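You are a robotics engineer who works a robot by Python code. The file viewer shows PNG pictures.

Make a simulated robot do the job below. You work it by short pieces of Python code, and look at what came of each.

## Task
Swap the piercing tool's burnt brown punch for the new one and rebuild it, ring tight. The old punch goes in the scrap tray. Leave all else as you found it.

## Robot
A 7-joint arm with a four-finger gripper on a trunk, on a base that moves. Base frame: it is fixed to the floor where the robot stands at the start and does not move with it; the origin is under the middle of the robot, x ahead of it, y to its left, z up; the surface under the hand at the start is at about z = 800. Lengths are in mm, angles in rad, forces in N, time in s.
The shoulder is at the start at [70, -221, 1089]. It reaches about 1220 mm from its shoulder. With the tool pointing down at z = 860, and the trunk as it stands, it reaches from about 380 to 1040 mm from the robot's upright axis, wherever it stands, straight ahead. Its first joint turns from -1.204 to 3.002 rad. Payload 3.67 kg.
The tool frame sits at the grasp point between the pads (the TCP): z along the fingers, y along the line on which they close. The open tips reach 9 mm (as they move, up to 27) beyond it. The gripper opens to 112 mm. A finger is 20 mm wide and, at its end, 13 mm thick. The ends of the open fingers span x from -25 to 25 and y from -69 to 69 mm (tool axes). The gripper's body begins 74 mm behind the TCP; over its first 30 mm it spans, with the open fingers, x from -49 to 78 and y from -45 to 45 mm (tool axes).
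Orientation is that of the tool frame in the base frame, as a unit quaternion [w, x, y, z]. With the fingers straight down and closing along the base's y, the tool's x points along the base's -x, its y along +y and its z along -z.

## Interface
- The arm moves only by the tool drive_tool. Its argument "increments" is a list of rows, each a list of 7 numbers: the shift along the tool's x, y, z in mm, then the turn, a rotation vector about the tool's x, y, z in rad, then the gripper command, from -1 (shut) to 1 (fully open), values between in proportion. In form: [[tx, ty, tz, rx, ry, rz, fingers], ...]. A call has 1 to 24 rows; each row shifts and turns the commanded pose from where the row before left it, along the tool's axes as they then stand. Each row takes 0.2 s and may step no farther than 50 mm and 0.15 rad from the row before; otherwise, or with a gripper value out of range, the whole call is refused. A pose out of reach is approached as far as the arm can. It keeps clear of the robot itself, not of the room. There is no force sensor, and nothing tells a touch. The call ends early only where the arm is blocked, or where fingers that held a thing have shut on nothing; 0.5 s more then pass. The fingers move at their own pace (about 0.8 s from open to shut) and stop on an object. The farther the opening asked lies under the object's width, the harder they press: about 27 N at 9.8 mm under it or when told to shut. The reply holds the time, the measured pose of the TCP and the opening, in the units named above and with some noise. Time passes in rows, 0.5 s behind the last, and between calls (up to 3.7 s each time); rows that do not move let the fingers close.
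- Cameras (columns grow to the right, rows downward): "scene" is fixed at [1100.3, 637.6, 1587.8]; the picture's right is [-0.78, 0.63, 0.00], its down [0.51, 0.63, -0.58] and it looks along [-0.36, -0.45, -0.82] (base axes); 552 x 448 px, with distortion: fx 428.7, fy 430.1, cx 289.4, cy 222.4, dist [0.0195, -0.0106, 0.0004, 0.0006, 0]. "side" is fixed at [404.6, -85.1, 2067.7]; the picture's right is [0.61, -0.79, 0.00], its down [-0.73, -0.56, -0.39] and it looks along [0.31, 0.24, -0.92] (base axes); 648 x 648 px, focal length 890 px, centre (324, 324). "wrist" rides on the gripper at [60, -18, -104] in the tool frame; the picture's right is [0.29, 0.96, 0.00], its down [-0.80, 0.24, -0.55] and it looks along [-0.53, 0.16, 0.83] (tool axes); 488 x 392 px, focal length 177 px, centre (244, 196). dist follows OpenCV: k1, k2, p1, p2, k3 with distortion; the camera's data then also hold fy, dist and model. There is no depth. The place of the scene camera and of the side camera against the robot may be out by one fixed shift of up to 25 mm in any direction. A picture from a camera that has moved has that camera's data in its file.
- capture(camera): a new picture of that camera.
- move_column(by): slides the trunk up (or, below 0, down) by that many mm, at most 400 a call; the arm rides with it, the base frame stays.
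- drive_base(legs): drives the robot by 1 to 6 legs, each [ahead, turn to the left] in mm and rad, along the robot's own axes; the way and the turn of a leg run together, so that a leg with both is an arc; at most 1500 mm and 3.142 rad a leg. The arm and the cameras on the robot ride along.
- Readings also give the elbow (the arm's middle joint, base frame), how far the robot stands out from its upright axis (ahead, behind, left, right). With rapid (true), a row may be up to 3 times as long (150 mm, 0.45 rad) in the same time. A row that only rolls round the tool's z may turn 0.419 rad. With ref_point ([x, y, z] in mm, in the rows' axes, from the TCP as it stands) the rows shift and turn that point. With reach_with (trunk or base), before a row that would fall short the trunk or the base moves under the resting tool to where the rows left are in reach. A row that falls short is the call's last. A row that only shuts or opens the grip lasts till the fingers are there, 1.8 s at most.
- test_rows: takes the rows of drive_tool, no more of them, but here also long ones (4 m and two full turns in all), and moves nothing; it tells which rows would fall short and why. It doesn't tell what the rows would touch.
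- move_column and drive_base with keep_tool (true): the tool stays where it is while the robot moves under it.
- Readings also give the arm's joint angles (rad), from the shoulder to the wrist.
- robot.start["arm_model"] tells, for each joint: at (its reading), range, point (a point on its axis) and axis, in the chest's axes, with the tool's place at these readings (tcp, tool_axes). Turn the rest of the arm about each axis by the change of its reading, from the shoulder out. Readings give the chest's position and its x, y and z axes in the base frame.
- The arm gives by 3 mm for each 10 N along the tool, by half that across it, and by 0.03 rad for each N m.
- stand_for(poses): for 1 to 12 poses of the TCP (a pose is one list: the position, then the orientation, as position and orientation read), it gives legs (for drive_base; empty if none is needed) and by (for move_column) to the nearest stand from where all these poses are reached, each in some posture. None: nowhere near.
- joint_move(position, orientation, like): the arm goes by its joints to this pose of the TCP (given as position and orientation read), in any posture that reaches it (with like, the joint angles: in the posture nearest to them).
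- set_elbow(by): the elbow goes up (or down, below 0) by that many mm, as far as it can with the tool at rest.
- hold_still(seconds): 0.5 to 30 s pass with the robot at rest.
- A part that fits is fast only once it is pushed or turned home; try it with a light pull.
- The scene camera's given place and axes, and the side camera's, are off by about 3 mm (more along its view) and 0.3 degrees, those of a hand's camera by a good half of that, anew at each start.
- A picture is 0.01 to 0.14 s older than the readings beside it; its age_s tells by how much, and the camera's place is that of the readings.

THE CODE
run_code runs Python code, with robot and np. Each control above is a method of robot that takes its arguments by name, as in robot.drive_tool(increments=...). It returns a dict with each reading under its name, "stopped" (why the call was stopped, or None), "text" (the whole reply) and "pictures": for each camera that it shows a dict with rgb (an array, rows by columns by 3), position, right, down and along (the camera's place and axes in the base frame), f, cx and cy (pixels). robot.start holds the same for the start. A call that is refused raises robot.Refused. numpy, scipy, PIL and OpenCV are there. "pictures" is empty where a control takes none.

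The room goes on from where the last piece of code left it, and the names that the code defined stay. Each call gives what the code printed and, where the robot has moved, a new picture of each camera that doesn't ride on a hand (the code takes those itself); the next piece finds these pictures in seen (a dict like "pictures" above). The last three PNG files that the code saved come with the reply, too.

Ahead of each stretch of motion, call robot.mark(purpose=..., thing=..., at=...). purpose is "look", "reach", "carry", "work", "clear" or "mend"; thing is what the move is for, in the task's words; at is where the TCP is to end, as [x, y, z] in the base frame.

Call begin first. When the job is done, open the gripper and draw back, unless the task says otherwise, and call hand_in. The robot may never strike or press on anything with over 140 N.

Request:
begin()

```text
The code runs in /workdir/runs/start0.
t: 0.0
position: [719.7, 146.0, 996.0]
orientation: [0.001, 0.0, 1.0, 0.0]
width: 111.9
joint angles: [2.503, -0.197, 0.536, 1.58, -0.213, -0.927, 0.672]
elbow: [396.7, -98.6, 1477.8]
trunk travel left (down, up): [-537.0, 303.0]
robot x, y, heading: [-4.7, 1.3, 0.004]
stands out: [788.0, 280.0, 300.0, 300.0]
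chest position: [-0.6, 0.2, 1087.8]
chest axes: [[1.0, 0.0, -0.0002], [0.0, 1.0, 0.0001], [0.0002, -0.0001, 1.0]]
at 0 s; pictures: scene, side
```

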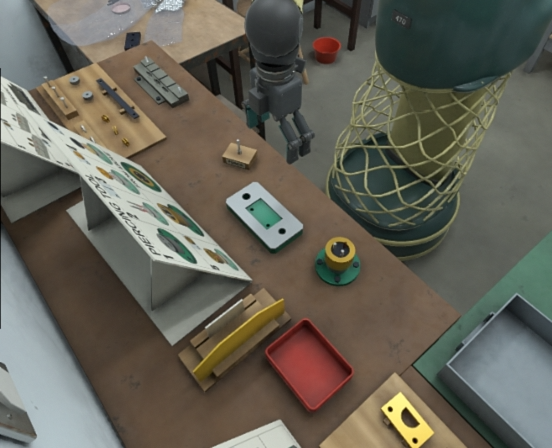

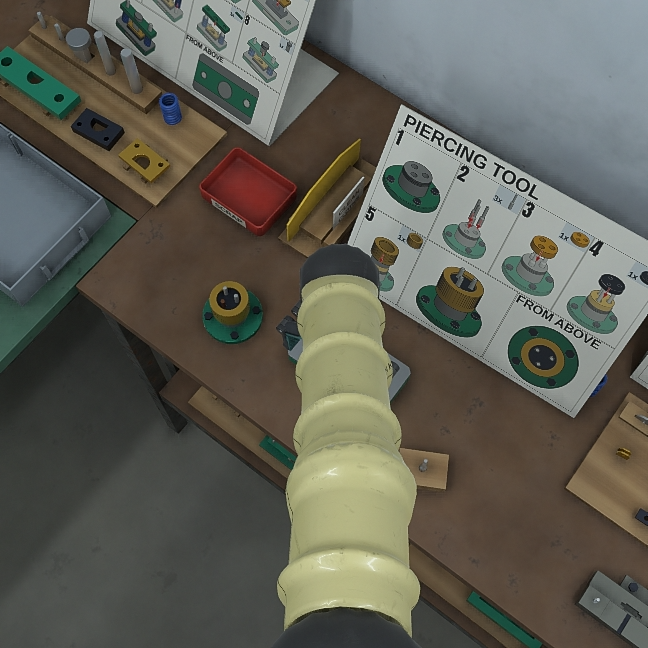

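```python
from PIL import Image
import cv2
print(robot.start.keys())
print(robot.start['arm_model'])
P=robot.start['pictures']
for k,v in P.items(): print(k,{a:b for a,b in v.items() if a!='rgb'})
def crop(pic,box,s,name):
    im=Image.fromarray(pic['rgb'] if isinstance(pic,dict) else pic).crop(box)
    im=im.resize((int(im.width*s),int(im.height*s)),Image.LANCZOS); im.save(name)
crop(P['side'],(340,90,648,430),3.5,'a.png')
w=robot.capture(camera='wrist')
W0=w['pictures']['wrist']
print({a:b for a,b in W0.items() if a!='rgb'})
crop(W0,(0,0,488,392),2.5,'b.png')
crop(P['scene'],(200,120,400,320),5,'c.png')
```

```text
dict_keys(['stopped', 'text', 't', 'position', 'orientation', 'width', 'joint angles', 'elbow', 'trunk travel left (down, up)', 'robot x, y, heading', 'stands out', 'chest position', 'chest axes', 'pictures', 'arm_model'])
{'at': [2.50298, -0.19652, 0.53512, 1.5804, -0.21276, -0.92694, 0.67195], 'range': [[-1.15192, 2.96706], [-0.40143, 2.56563], [-2.56563, 2.56563], [0.03491, 2.51327], [-2.86234, 2.86234], [-2.00713, 2.00713], [-3.00197, 3.00197]], 'point': [[69.8, -136.1, 0.1], [69.8, -221.4, 0.1], [161.0, -190.9, 123.0], [396.8, -101.5, 388.0], [514.5, -17.7, 324.4], [718.8, 144.9, 128.6], [718.8, 144.9, 73.6]], 'axis': [[0.0, -1.0, 0.0001], [0.8031, -0.0001, -0.5959], [0.5844, 0.1953, 0.7876], [-0.5097, 0.8436, 0.169], [0.6258, 0.4983, -0.6001], [0.6229, -0.7823, 0.0], [0.0002, 0.0002, -1.0]], 'slides': [False, False, False, False, False, False, False], 'tcp': [718.8, 145.0, -92.9], 'tool_axes': [[-1.0, -0.0004, -0.0002], [-0.0004, 1.0, 0.0002], [0.0002, 0.0002, -1.0]]}
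scene {'position': array([1100.3,  637.6, 1587.8]), 'right': array([-0.7764,  0.6302,  0.    ]), 'down': array([ 0.5139,  0.6331, -0.5789]), 'along': array([-0.3649, -0.4495, -0.8154]), 'f': 428.7, 'cx': 289.4, 'cy': 222.4, 'fy': 430.1, 'dist': array([ 0.0195, -0.0106,  0.0004,  0.0006,  0.    ]), 'model': 'radial', 'age_s': 0.115}
wrist {'position': array([ 659.5,  127.3, 1099.6]), 'right': array([-0.2885,  0.9575,  0.0016]), 'down': array([0.7967, 0.2391, 0.5551]), 'along': array([ 0.531 ,  0.1614, -0.8318]), 'f': 176.7, 'cx': 244.0, 'cy': 196.0, 'age_s': 0.12}
side {'position': array([ 404.6,  -85.1, 2067.7]), 'right': array([ 0.6104, -0.7921,  0.    ]), 'down': array([-0.7293, -0.562 , -0.3902]), 'along': array([ 0.309 ,  0.2382, -0.9207]), 'f': 890.2, 'cx': 324.0, 'cy': 324.0, 'age_s': 0.099}
{'position': array([ 659.5,  127.3, 1099.6]), 'right': array([-0.2885,  0.9575,  0.0016]), 'down': array([0.7967, 0.2391, 0.5551]), 'along': array([ 0.531 ,  0.1614, -0.8318]), 'f': 176.7, 'cx': 244.0, 'cy': 196.0, 'age_s': 0.12}
at 0 s; pictures: a.png, b.png, c.png
```

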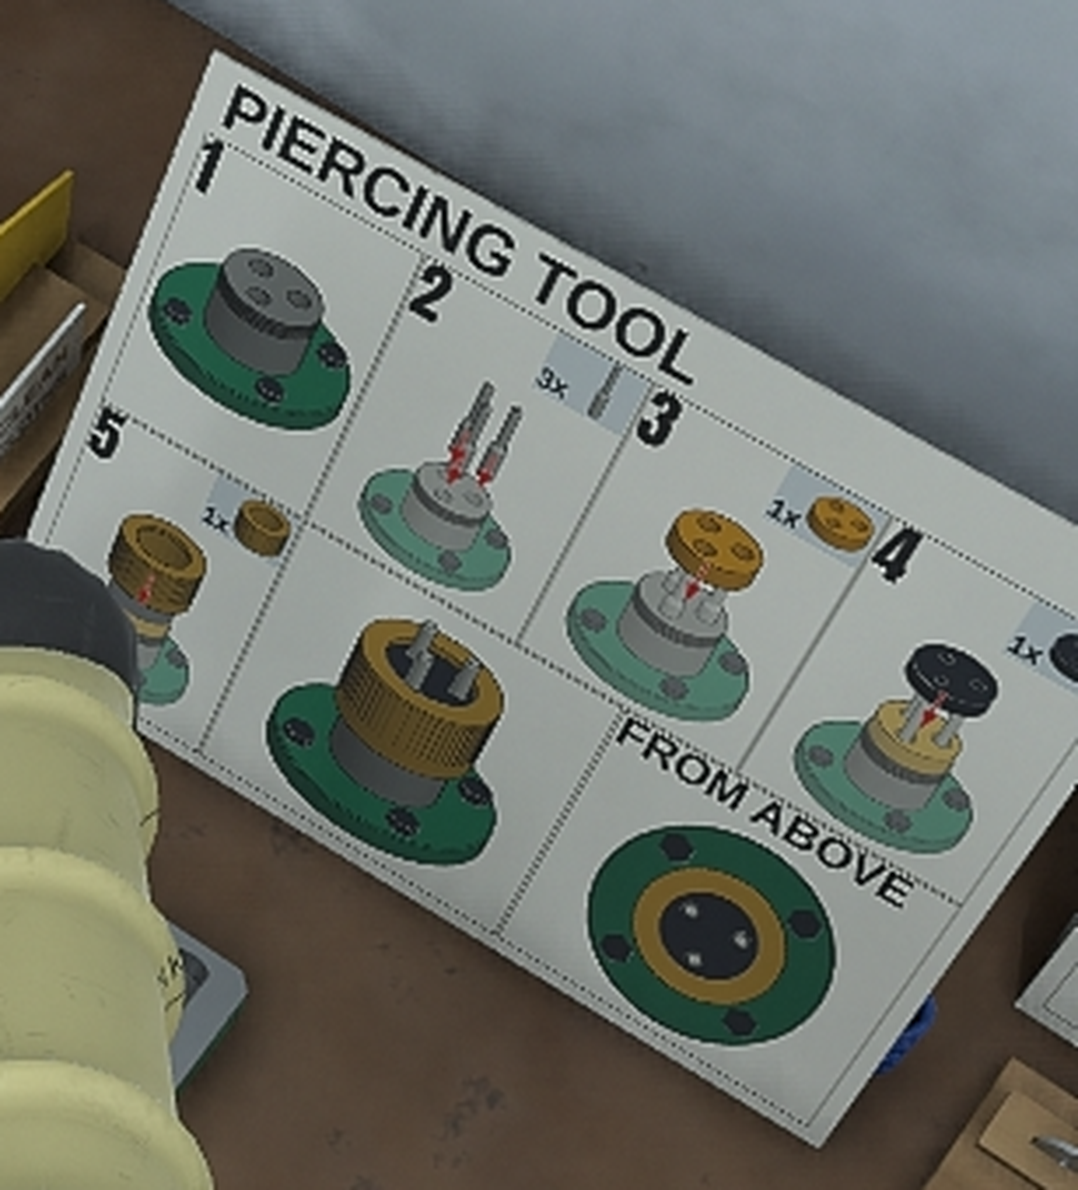

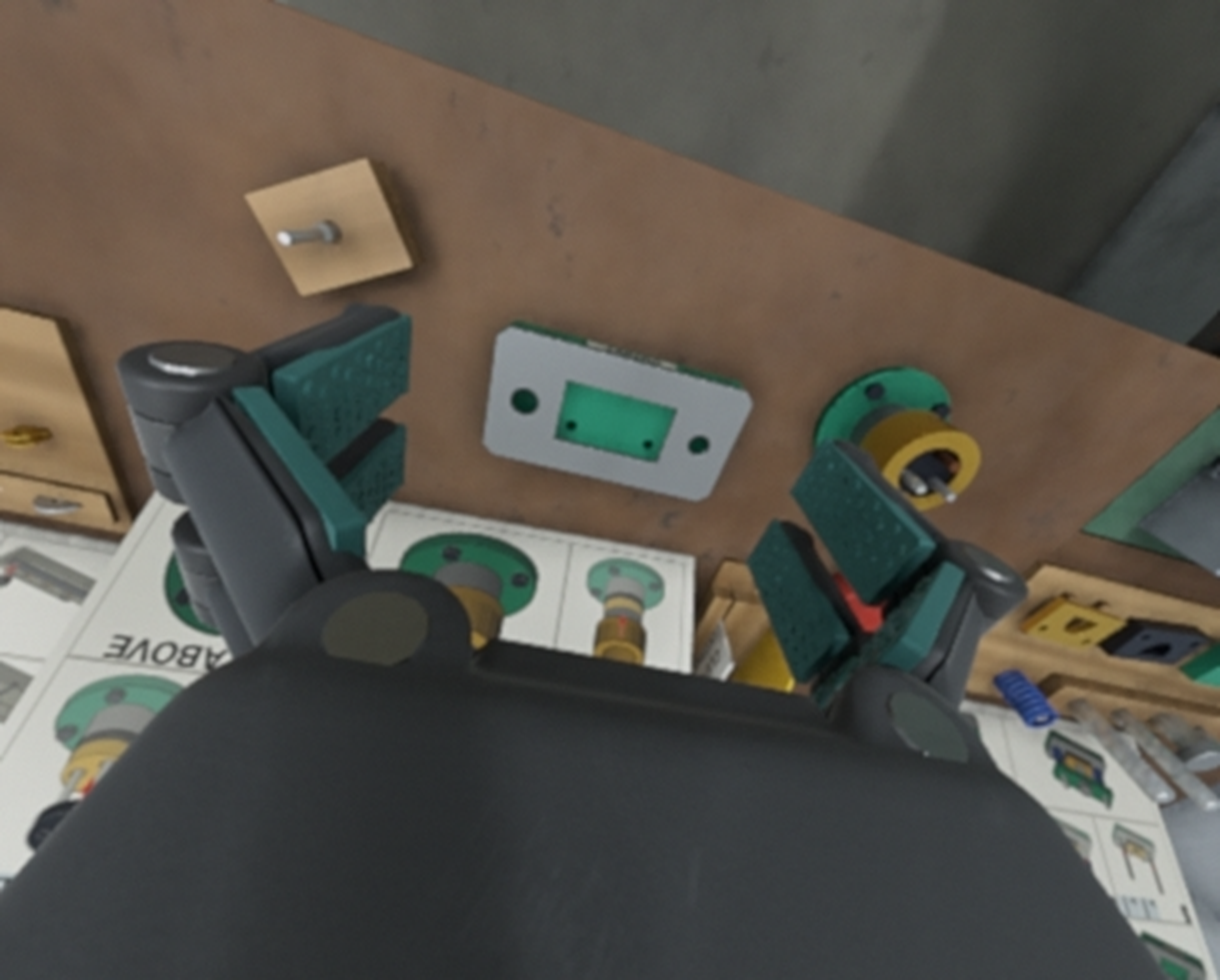

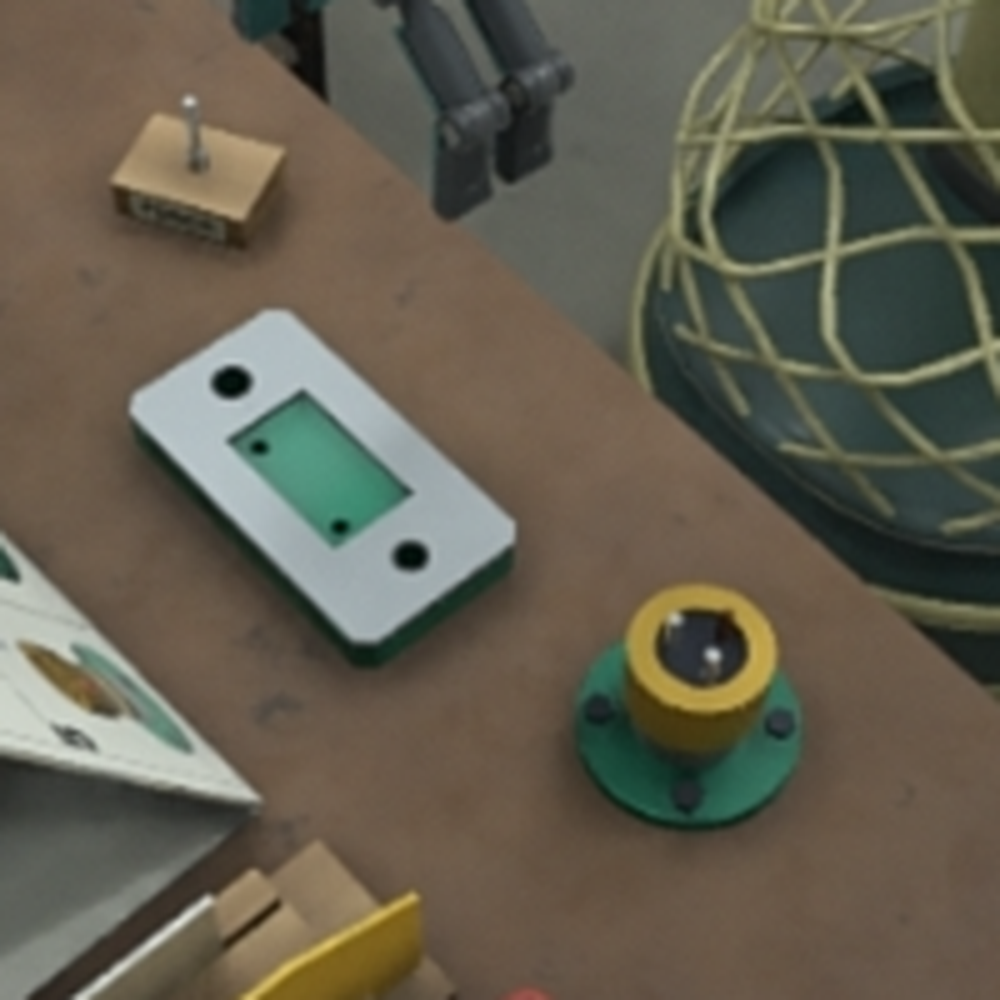

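```python
def avg(cam,n=8):
    ps=[robot.capture(camera=cam)['pictures'][cam] for _ in range(n)]
    p=dict(ps[-1]); p['rgb']=np.clip(np.mean([q['rgb'].astype(float) for q in ps],0)+.5,0,255).astype(np.uint8)
    for k in ['position','right','down','along']:
        p[k]=np.mean([q[k] for q in ps],0)
    return p
S=avg('side');C=avg('scene');W=avg('wrist')
S0,C0,W0=S,C,W
crop(S,(190,265,280,355),11,'a.png')
crop(C,(305,225,375,295),14,'b.png')
crop(W,(315,135,405,215),11,'c.png')
print(robot.capture(camera='wrist')['text'])
```

```text
taken
at 0 s; pictures: a.png, b.png, c.png
```

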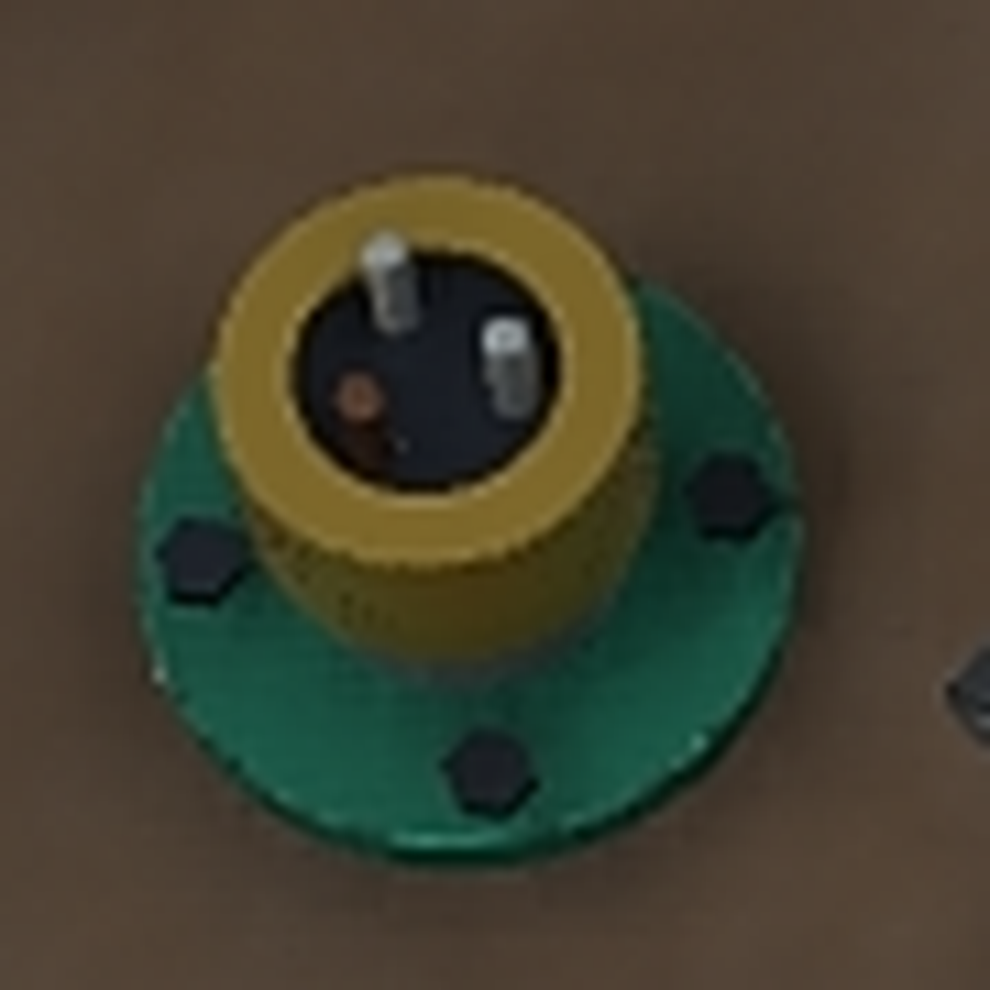

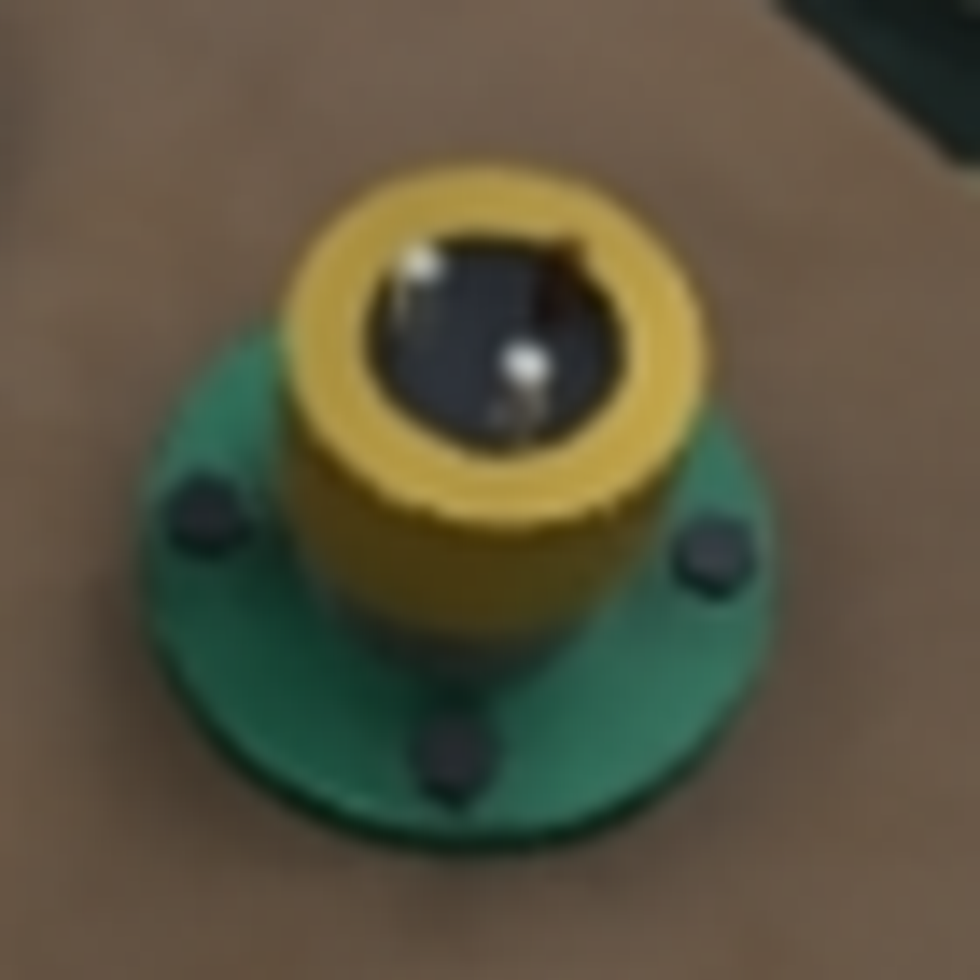

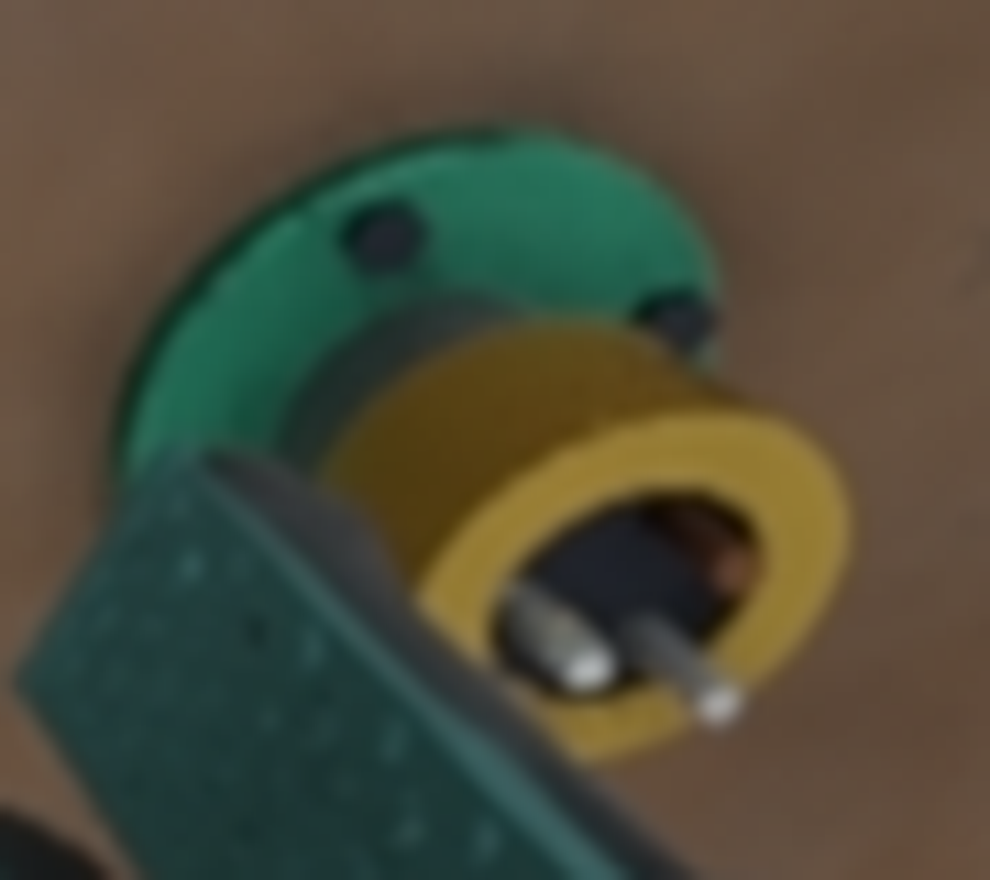

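```python
crop(S,(390,430,460,500),14,'a.png')
crop(C,(215,128,265,178),20,'b.png')
crop(W,(90,55,175,125),12,'c.png')
```

```text
at 0 s; pictures: a.png, b.png, c.png
```

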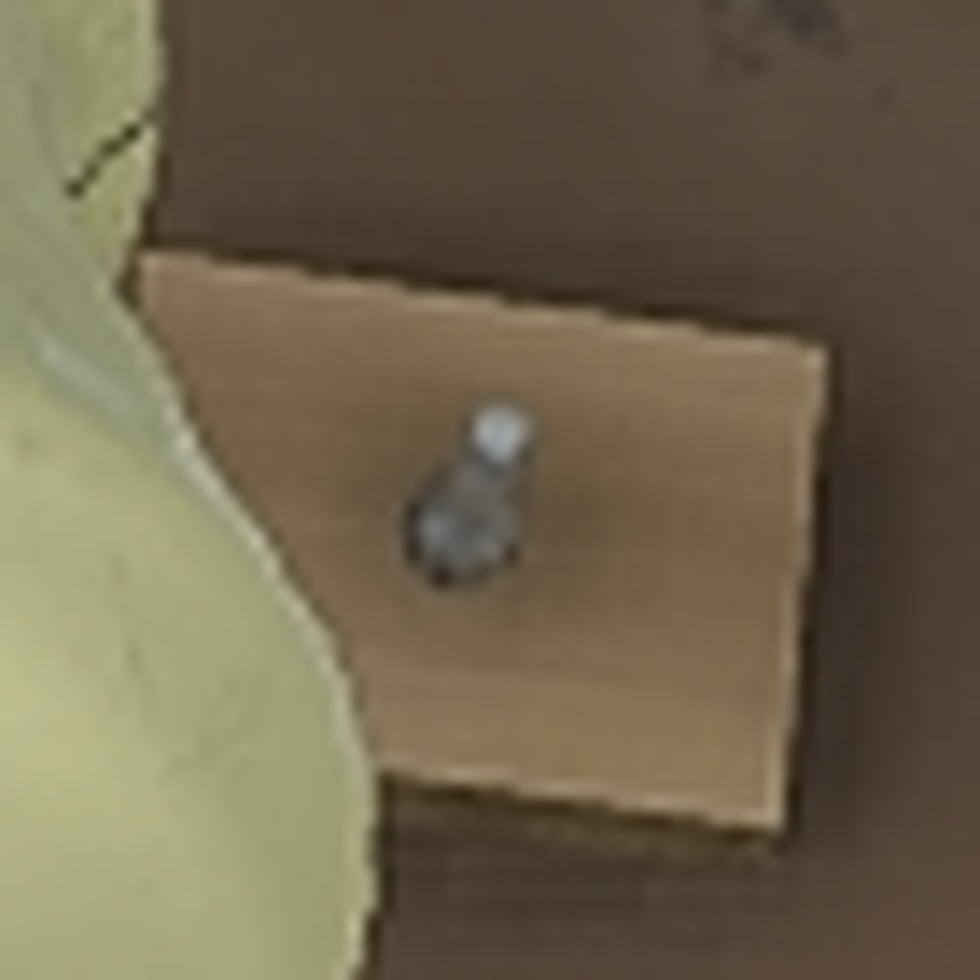

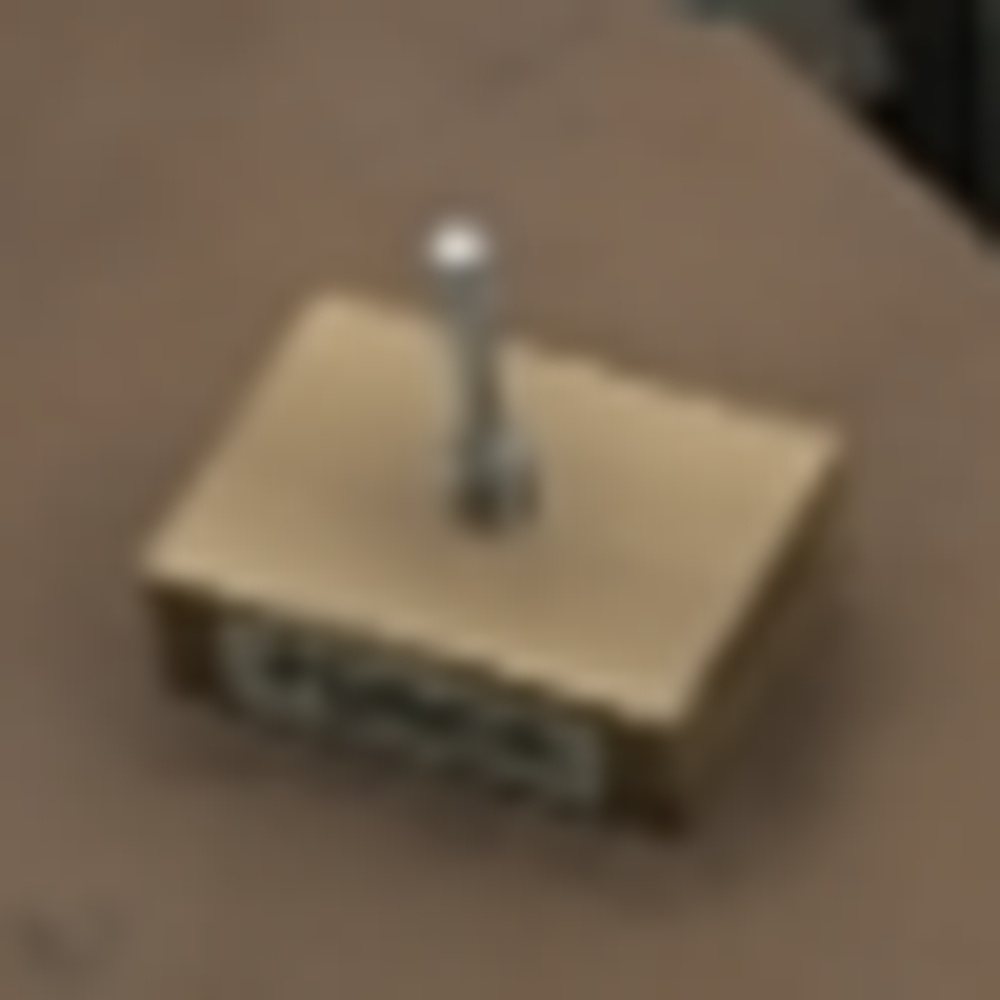

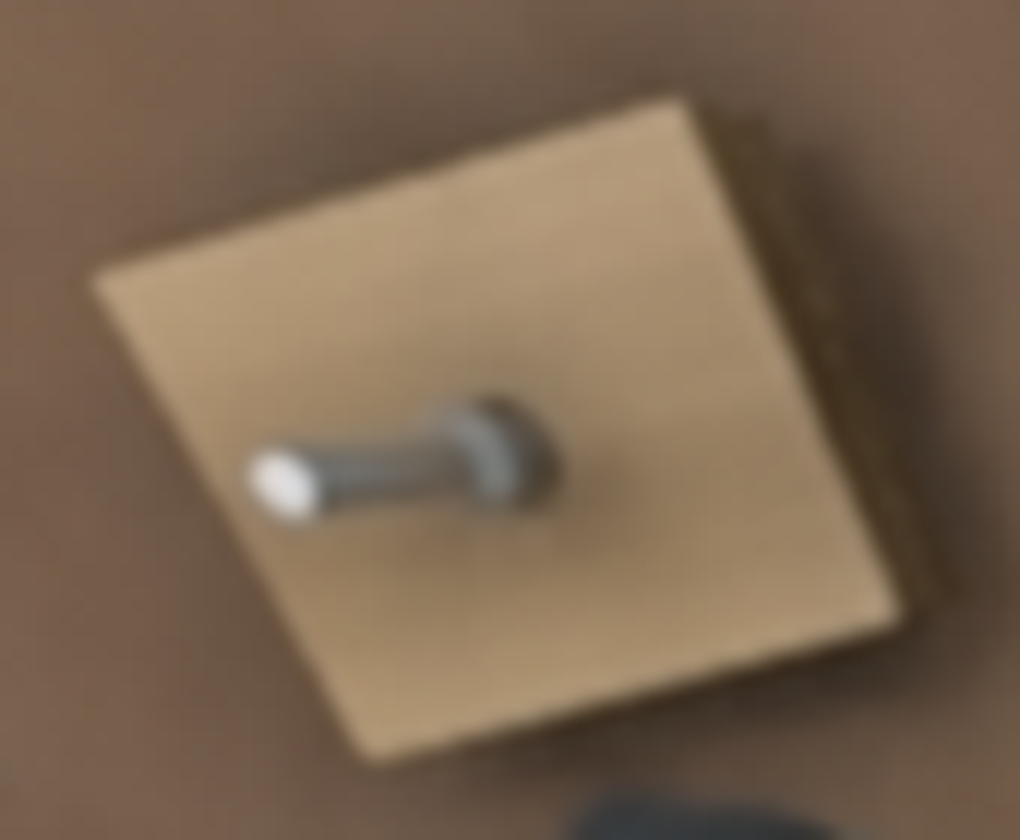

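```python
from scipy.spatial.transform import Rotation as Ro
from scipy.optimize import least_squares
np.set_printoptions(precision=2,suppress=True,linewidth=160)
def camR(p):
    M=np.array([p['right'],p['down'],p['along']]).T
    u,s,vt=np.linalg.svd(M); return u@vt
def proj(p,X):
    X=np.atleast_2d(X); c=(X-p['position'])@camR(p)
    x=c[:,0]/c[:,2]; y=c[:,1]/c[:,2]
    if 'dist' in p:
        k1,k2,p1,p2,k3=p['dist']; r2=x*x+y*y; k=1+k1*r2+k2*r2**2+k3*r2**3
        x,y=x*k+2*p1*x*y+p2*(r2+2*x*x), y*k+p1*(r2+2*y*y)+2*p2*x*y
    return np.c_[p['f']*x+p['cx'],p.get('fy',p['f'])*y+p['cy']]
def ray(p,uv):
    x=(uv[0]-p['cx'])/p['f']; y=(uv[1]-p['cy'])/p.get('fy',p['f'])
    if 'dist' in p:
        K=np.array([[p['f'],0,p['cx']],[0,p['fy'],p['cy']],[0,0,1]])
        x,y=cv2.undistortPoints(np.array([[uv]],float),K,np.array(p['dist']))[0,0]
    d=camR(p)@np.array([x,y,1]); return d/np.linalg.norm(d)
def onz(p,uv,z):
    d=ray(p,uv); return p['position']+d*(z-p['position'][2])/d[2]
def tri(obs):
    A=np.zeros((3,3));b=np.zeros(3)
    for p,uv in obs:
        d=ray(p,uv); M=np.eye(3)-np.outer(d,d); A+=M; b+=M@p['position']
    X=np.linalg.solve(A,b)
    return X,[proj(p,X)[0]-uv for p,uv in obs]
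def px(o,s,x,y): return np.array([o[0]+x/s,o[1]+y/s])
s1=lambda x,y:px((190,265),11,x,y); c1=lambda x,y:px((305,225),14,x,y); w1=lambda x,y:px((315,135),11,x,y)
s2=lambda x,y:px((390,430),14,x,y); c2=lambda x,y:px((215,128),20,x,y); w2=lambda x,y:px((90,55),12,x,y)
F={'new':dict(S=s2(501,432),C=c2(457,246),W=w2(285,485)),
'b1':dict(S=s2(140,253),C=c2(678,722),W=w2(903,620)),
'b2':dict(S=s2(828,348),C=c2(138,565),W=w2(368,768)),
'b3':dict(S=s2(782,828),C=c2(322,288),W=w2(88,280)),
'b4':dict(C=c2(845,432),W=w2(685,95)),
'pA':dict(S=s1(385,252),C=c1(524,363),W=w1(718,703)),
'pB':dict(S=s1(506,337),C=c1(420,263),W=w1(589,668)),
'pBrown':dict(S=s1(359,397),W=w1(733,567)),
'bolt1':dict(S=s1(490,772),W=w1(385,238)),
'bolt2':dict(S=s1(203,560),C=c1(715,552),W=w1(680,322)),
'bolt3':dict(S=s1(729,495),C=c1(208,513)),
'ring':dict(S=s1(428,368),C=c1(495,344),W=w1(630,590)),
}
cams=dict(S=S,C=C,W=W)
for k,v in F.items():
    X,r=tri([(cams[c],uv) for c,uv in v.items()]); print(k,X,np.array(r).ravel())
    if 'S' in v and 'C' in v: print('    SC',*tri([(cams[c],v[c]) for c in 'SC']))
```

```text
new [724.47 -11.5  873.36] [-1.5   3.23  1.81  1.06 -3.86  6.19]
    SC [728.36 -11.29 879.16] [array([ 0.46, -0.12]), array([0.27, 0.03])]
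b1 [728.45  31.35 832.25] [-1.79  2.86  1.41  0.55 -2.66  4.87]
    SC [732.2   31.35 836.69] [array([-0.01,  0.  ]), array([-0., -0.])]
b2 [763.8  -30.42 830.17] [-1.15  3.13  1.67  1.15 -2.93  4.55]
    SC [767.21 -29.85 836.66] [array([ 0.47, -0.14]), array([0.29, 0.04])]
b3 [720.14 -54.02 832.05] [-1.48  2.88  1.67  0.99 -3.43  5.18]
    SC [723.79 -53.87 837.62] [array([ 0.42, -0.12]), array([0.24, 0.03])]
b4 [681.81   4.07 828.02] [ 1.99  1.05 -4.35  1.34]
pA [750.6  367.73 885.71] [-1.73  4.91 -0.05  0.76 -0.58  4.65]
    SC [754.67 368.74 894.14] [array([-1.06,  0.07]), array([-0.82, -0.05])]
pB [750.77 346.91 885.92] [-1.74  4.95 -0.06  0.73 -0.56  4.75]
    SC [754.85 348.1  894.22] [array([-1.1 ,  0.09]), array([-0.84, -0.06])]
pBrown [736.09 364.03 873.51] [-2.94  3.72 -2.47  4.25]
bolt1 [720.33 333.56 814.92] [-2.05  4.15 -1.12  4.17]
bolt2 [718.07 382.77 820.81] [-2.07  4.78 -0.23  0.21 -0.83  4.43]
    SC [722.73 383.96 828.69] [array([-1.3 ,  0.06]), array([-0.98, -0.07])]
bolt3 [774.93 332.69 827.87] [-1.12  0.13 -0.84 -0.06]
    SC [774.93 332.69 827.87] [array([-1.12,  0.13]), array([-0.84, -0.06])]
ring [744.4  357.46 872.07] [-2.05  5.16  0.03  0.57 -1.02  5.01]
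    SC [749.02 358.58 880.52] [array([-1.19,  0.09]), array([-0.9 , -0.06])]
at 0 s; pictures: none, as the robot has not moved
```

```python
def adj(p,dp,dr):
    q=dict(p); q['position']=p['position']+dp; M=Ro.from_rotvec(dr).as_matrix()@camR(p)
    q['right'],q['down'],q['along']=M.T; return q
names=list(F)
def res(x):
    sh=x[:3]
    cs=dict(S=adj(S0,sh+x[3:6],x[6:9]),C=adj(C0,sh+x[9:12],x[12:15]),W=adj(W0,x[15:18],x[18:21]))
    r=[sh/14,x[3:6]/2,x[6:9]/.003,x[9:12]/2,x[12:15]/.003,x[15:18]/1.2,x[18:21]/.002]
    for i,k in enumerate(names):
        X=x[21+3*i:24+3*i]
        for c,uv in F[k].items(): r.append((proj(cs[c],X)[0]-uv)/.3)
    return np.concatenate(r)
x0=np.r_[np.zeros(21),np.concatenate([tri([(cams[c],uv) for c,uv in F[k].items()])[0] for k in names])]
o=least_squares(res,x0); x=o.x
cov=np.linalg.inv(o.jac.T@o.jac); sd=np.sqrt(np.diag(cov))
print(o.cost,x[:21],sd[:3])
for i,k in enumerate(names): print(k,x[21+3*i:24+3*i],sd[21+3*i:24+3*i])
crop(S0,(170,110,400,290),5,'a.png')
crop(C0,(225,50,335,180),8,'b.png')
crop(W0,(30,100,430,330),3,'c.png')
```

```text
10.998689102020295 [ -9.03  -4.14 -14.46   0.01   0.39   1.14   0.    -0.     0.01  -0.2   -0.47  -1.43   0.    -0.    -0.     0.07   0.03   0.11   0.    -0.    -0.  ] [3.   2.86 4.22]
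new [718.65 -10.78 866.58] [1.35 1.57 1.83]
b1 [723.    31.79 824.33] [1.37 1.5  2.01]
b2 [757.83 -28.91 824.85] [1.43 1.62 1.98]
b3 [714.32 -53.25 825.57] [1.38 1.69 1.97]
b4 [679.3    7.98 825.48] [1.35 1.68 2.41]
pA [745.15 368.22 880.85] [1.39 1.73 1.63]
pB [745.39 347.55 880.84] [1.38 1.68 1.62]
pBrown [727.89 358.83 877.03] [1.41 1.9  1.93]
bolt1 [713.91 332.28 813.08] [1.46 1.97 2.66]
bolt2 [712.62 383.47 815.39] [1.4  1.79 1.91]
bolt3 [765.23 332.31 815.2 ] [1.43 1.66 2.  ]
ring [738.94 358.15 867.08] [1.39 1.71 1.67]
at 0 s; pictures: a.png, b.png, c.png
```

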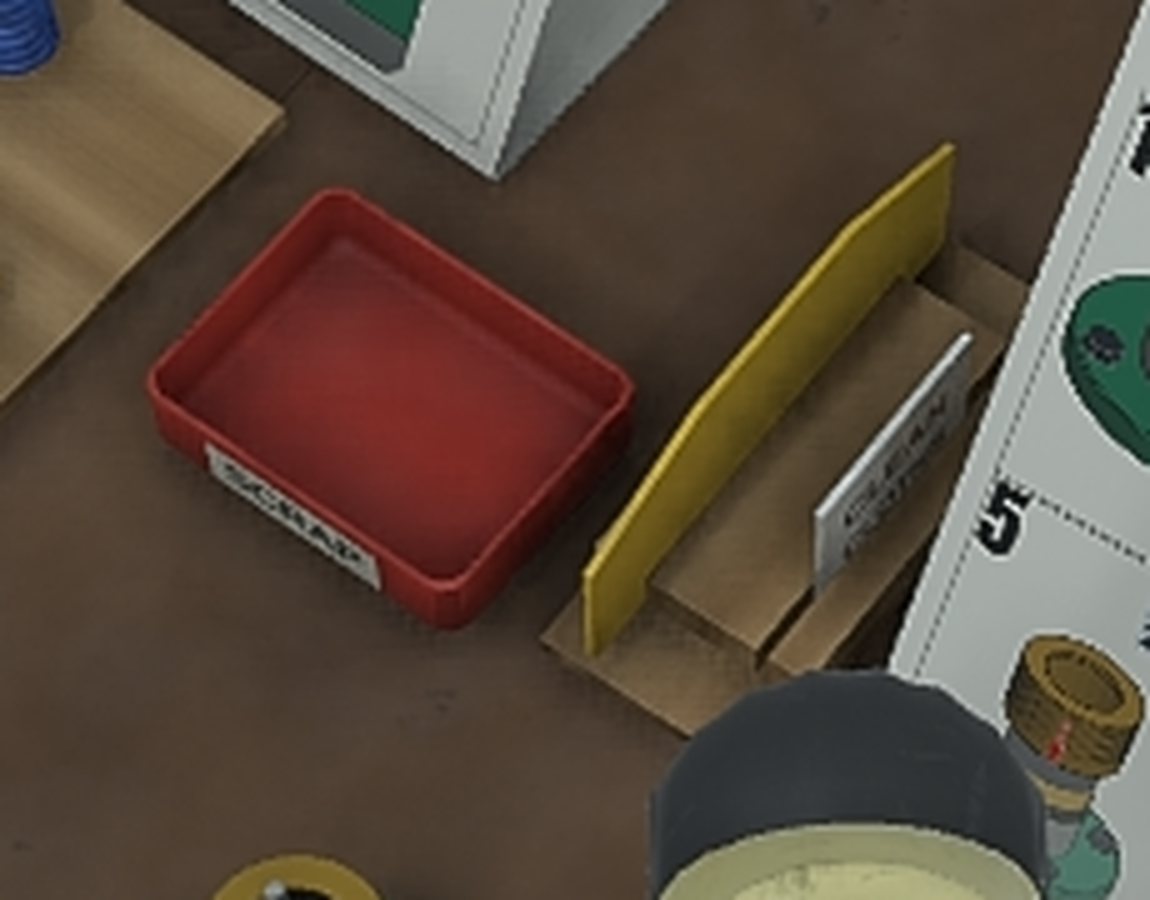

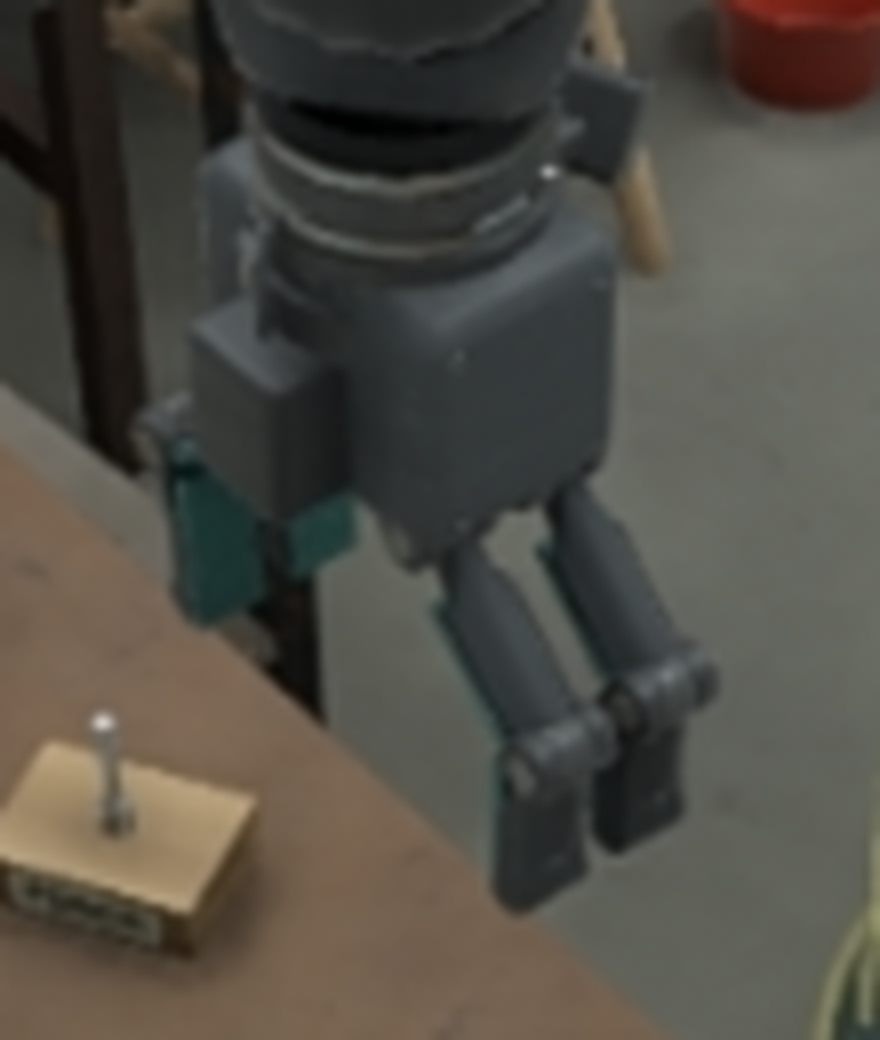

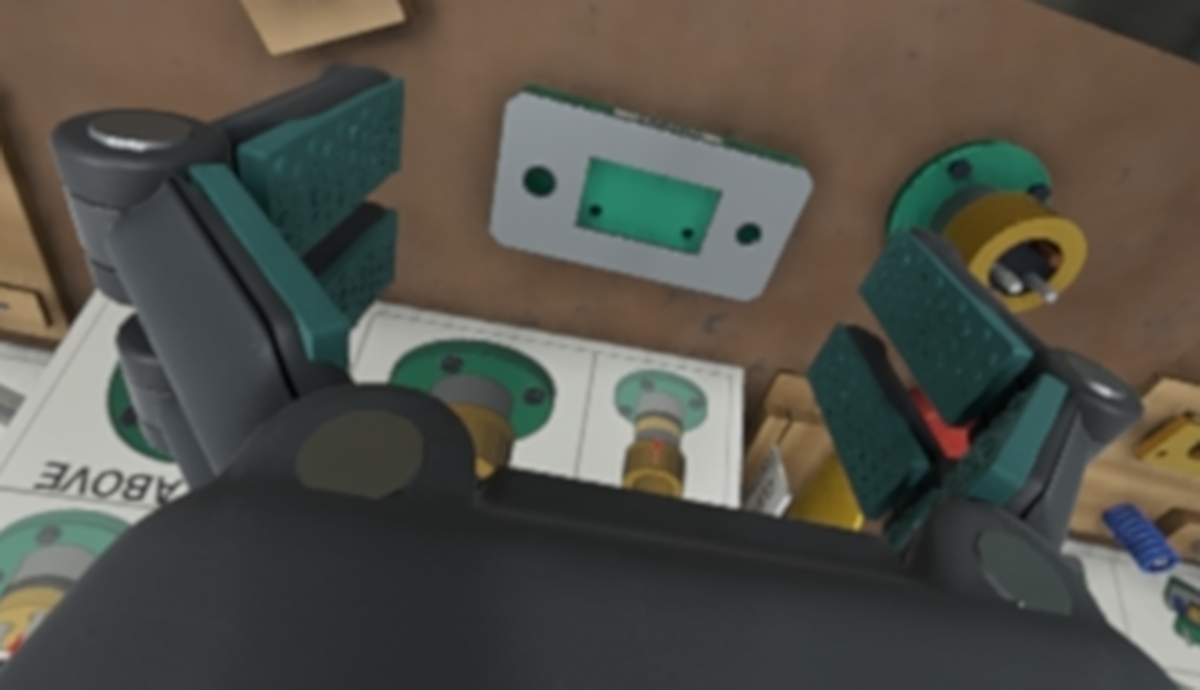

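```python
calx=x.copy()
def fixS(p): return adj(p,calx[:3]+calx[3:6],calx[6:9])
def fixC(p): return adj(p,calx[:3]+calx[9:12],calx[12:15])
def circ(c,r,n=72,R=np.eye(3)):
    t=np.linspace(0,2*np.pi,n+1); return np.array(c)+np.c_[r*np.cos(t),r*np.sin(t),0*t]@R.T
def over(p,box,s,name,curves=(),pts=(),gain=1.0):
    im=Image.fromarray(np.clip(p['rgb']*float(gain),0,255).astype(np.uint8)).crop(box)
    im=np.array(im.resize((int(im.width*s),int(im.height*s)),Image.BICUBIC))
    for c in curves:
        uv=(proj(p,c)-box[:2])*s-.5
        cv2.polylines(im,[np.round(uv*16).astype(np.int32)],False,(255,0,255),1,cv2.LINE_AA,4)
    for c in pts:
        uv=(proj(p,c)[0]-box[:2])*s-.5
        cv2.drawMarker(im,tuple(int(round(a)) for a in uv),(255,0,0),cv2.MARKER_CROSS,14,1)
    Image.fromarray(im).save(name)
def ortho(p,z,xr,yr,s,name,grid=50):
    ys=np.arange(yr[1],yr[0],-1/s); xs=np.arange(xr[1],xr[0],-1/s)
    Y,X=np.meshgrid(ys,xs); uv=proj(p,np.c_[X.ravel(),Y.ravel(),np.full(X.size,z)])-.5
    im=cv2.remap(p['rgb'],uv[:,0].reshape(X.shape).astype(np.float32),uv[:,1].reshape(X.shape).astype(np.float32),cv2.INTER_CUBIC)
    if grid:
      for gx in range(int(np.ceil(xr[0]/grid)*grid),int(xr[1]),grid):
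        r=int((xr[1]-gx)*s); cv2.line(im,(0,r),(im.shape[1],r),(0,255,255),1); cv2.putText(im,str(gx),(2,r-2),0,.45,(255,255,255))
      for gy in range(int(np.ceil(yr[0]/grid)*grid),int(yr[1]),grid):
        c=int((yr[1]-gy)*s); cv2.line(im,(c,0),(c,im.shape[0]),(0,255,255),1); cv2.putText(im,str(gy),(c+2,12),0,.45,(255,255,255))
    if name: Image.fromarray(im).save(name)
    return im
cx,cy=739,358
cv=[circ([cx,cy,867],29),circ([cx,cy,867],18.5),circ([cx,cy,835],29),circ([cx,cy,810],46),circ([cx,cy,800],46)]
over(fixS(S0),(190,265,280,355),11,'a.png',cv,gain=1.5)
over(fixC(C0),(305,225,375,295),14,'b.png',cv)
ortho(fixC(C0),800,(580,1100),(-150,650),1.5,'c.png');
```

```text
at 0 s; pictures: a.png, b.png, c.png
```

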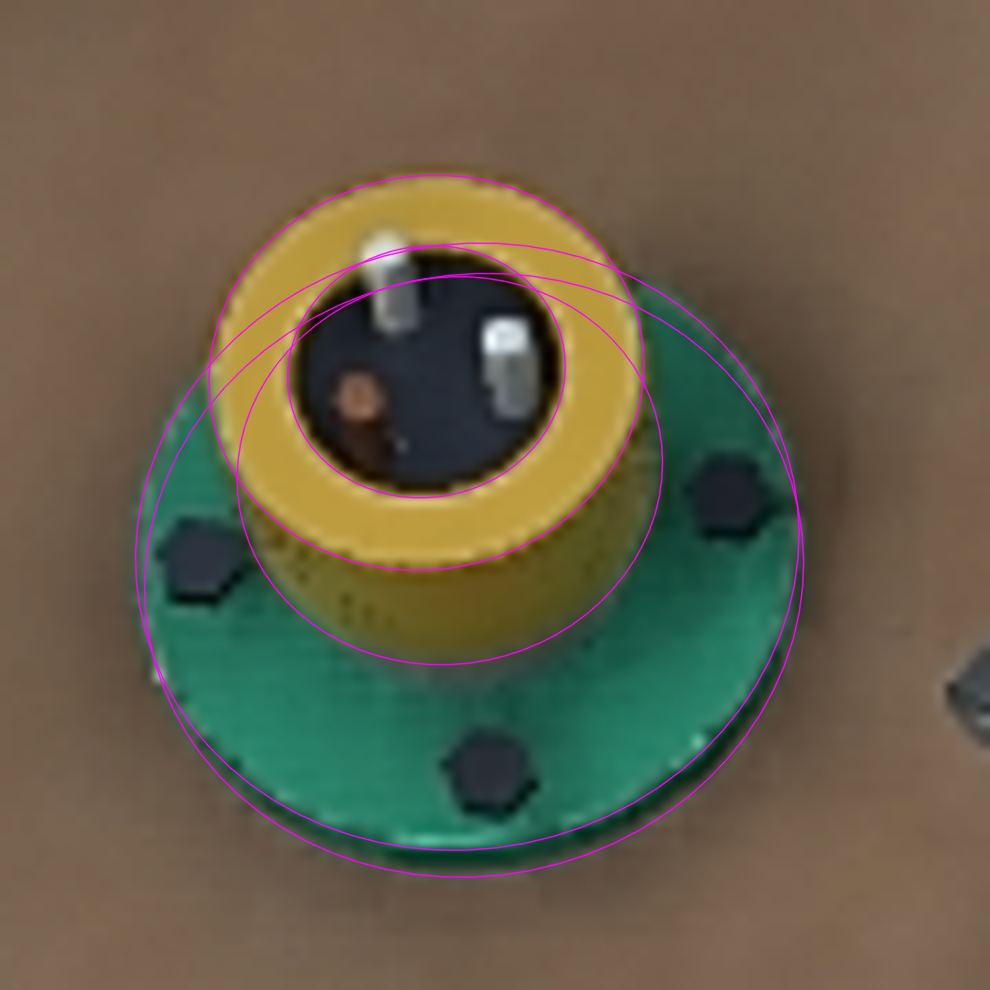

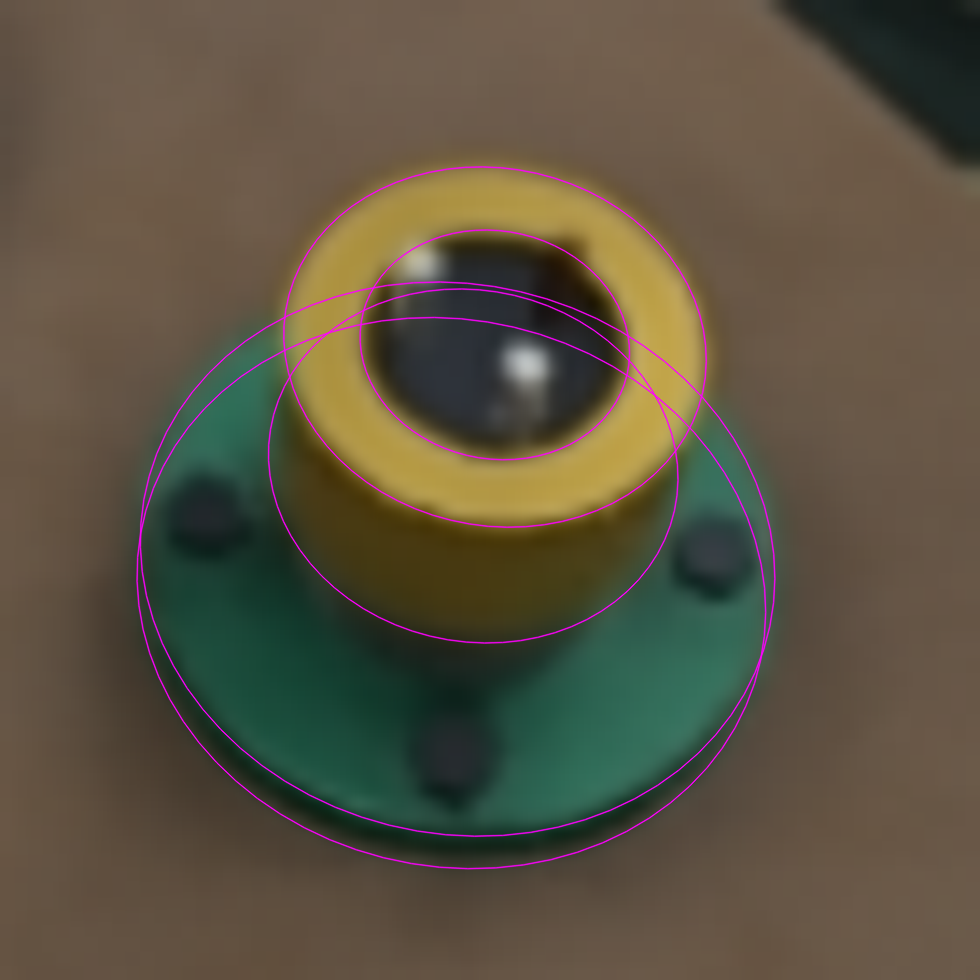

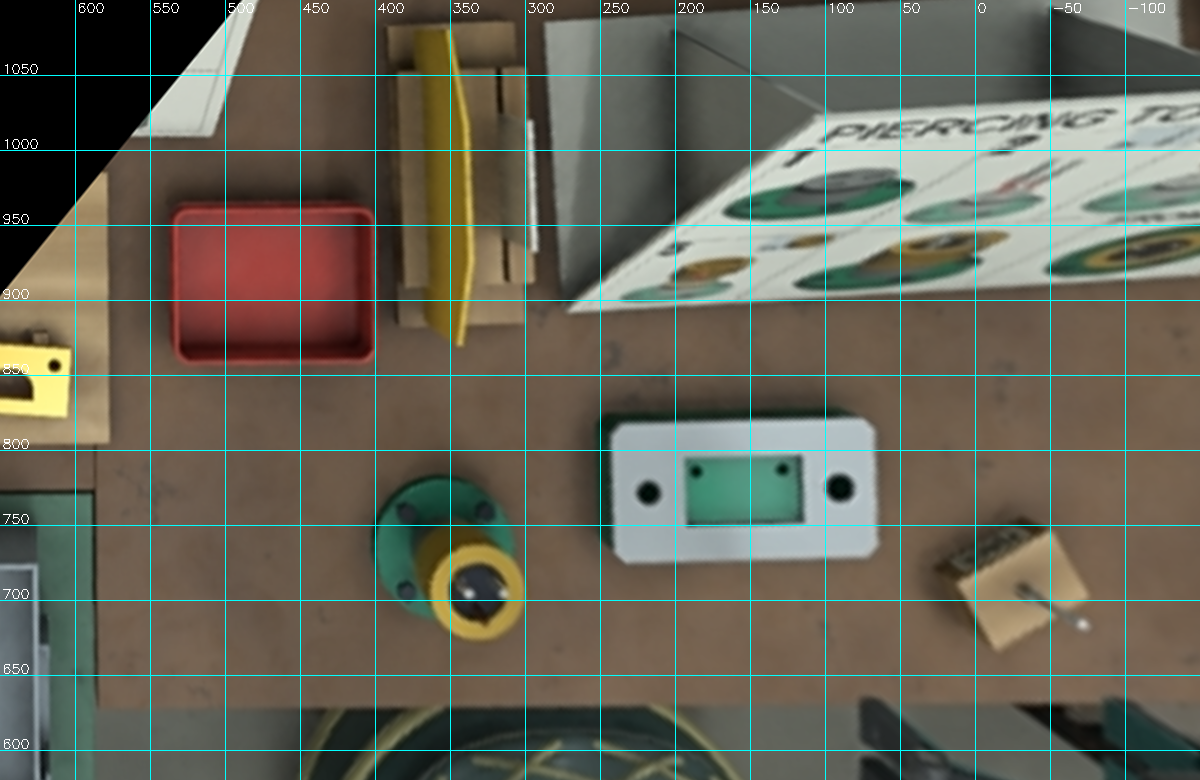

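```python
rs=[robot.capture(camera='wrist') for _ in range(5)]
print(rs[0].keys())
for r in rs: print(r['pictures']['wrist']['position'],r['pictures']['wrist']['along']*1000, r.get('t'))
print(np.abs(rs[0]['pictures']['wrist']['rgb'].astype(float)-rs[1]['pictures']['wrist']['rgb']).mean())
R0=np.diag([-1.,1,-1])
def Ry(yaw): return Ro.from_rotvec([0,0,yaw]).as_matrix()@R0
def q2R(q): return Ro.from_quat([q[1],q[2],q[3],q[0]]).as_matrix()
def g(w): return float(np.clip(w/56-1,-1,1))
p0=np.array(robot.start['position'])
d=R0.T@(np.array([739,358,865])-p0)
for yaw in [-1.6,-1.8,-2.0,-2.2,-2.4]:
    print(yaw,robot.test_rows(increments=[[*d,0,0,-yaw,1]])['text'])
for t in [5.2,5.6,5.8,6.0]:
    print(t,robot.test_rows(increments=[[*d,0,0,1.8,1],[0,0,0,0,0,-t/2,1],[0,0,0,0,0,-t/2,1]])['text'])
```

```text
dict_keys(['stopped', 'text', 'taken', 'pictures'])
[ 659.5  127.3 1099.6] [ 531.   161.4 -831.8] None
[ 659.5  127.3 1099.6] [ 531.   161.4 -831.8] None
[ 659.5  127.3 1099.6] [ 531.   161.4 -831.8] None
[ 659.5  127.3 1099.6] [ 531.   161.4 -831.8] None
[ 659.5  127.3 1099.6] [ 531.   161.4 -831.8] None
3.0214780584364895
-1.6 every row is in reach
-1.8 every row is in reach
-2.0 would fall short: row 1 (row 1: the arm would meet the robot's body; short by 5.0 mm and 0.035 rad; another posture of the arm reaches the last pose; with reach_with the robot looks for a place from which the rows are in reach)
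-2.2 would fall short: row 1 (row 1: the arm would meet the robot's body; short by 25.0 mm and 0.209 rad; another posture of the arm reaches the last pose; with reach_with the robot looks for a place from which the rows are in reach)
-2.4 would fall short: row 1 (row 1: the arm would meet the robot's body; short by 40.0 mm and 0.384 rad; another posture of the arm reaches the last pose; with reach_with the robot looks for a place from which the rows are in reach)
5.2 every row is in reach
5.6 every row is in reach
5.8 every row is in reach
6.0 every row is in reach
at 0 s; pictures: scene, side
```

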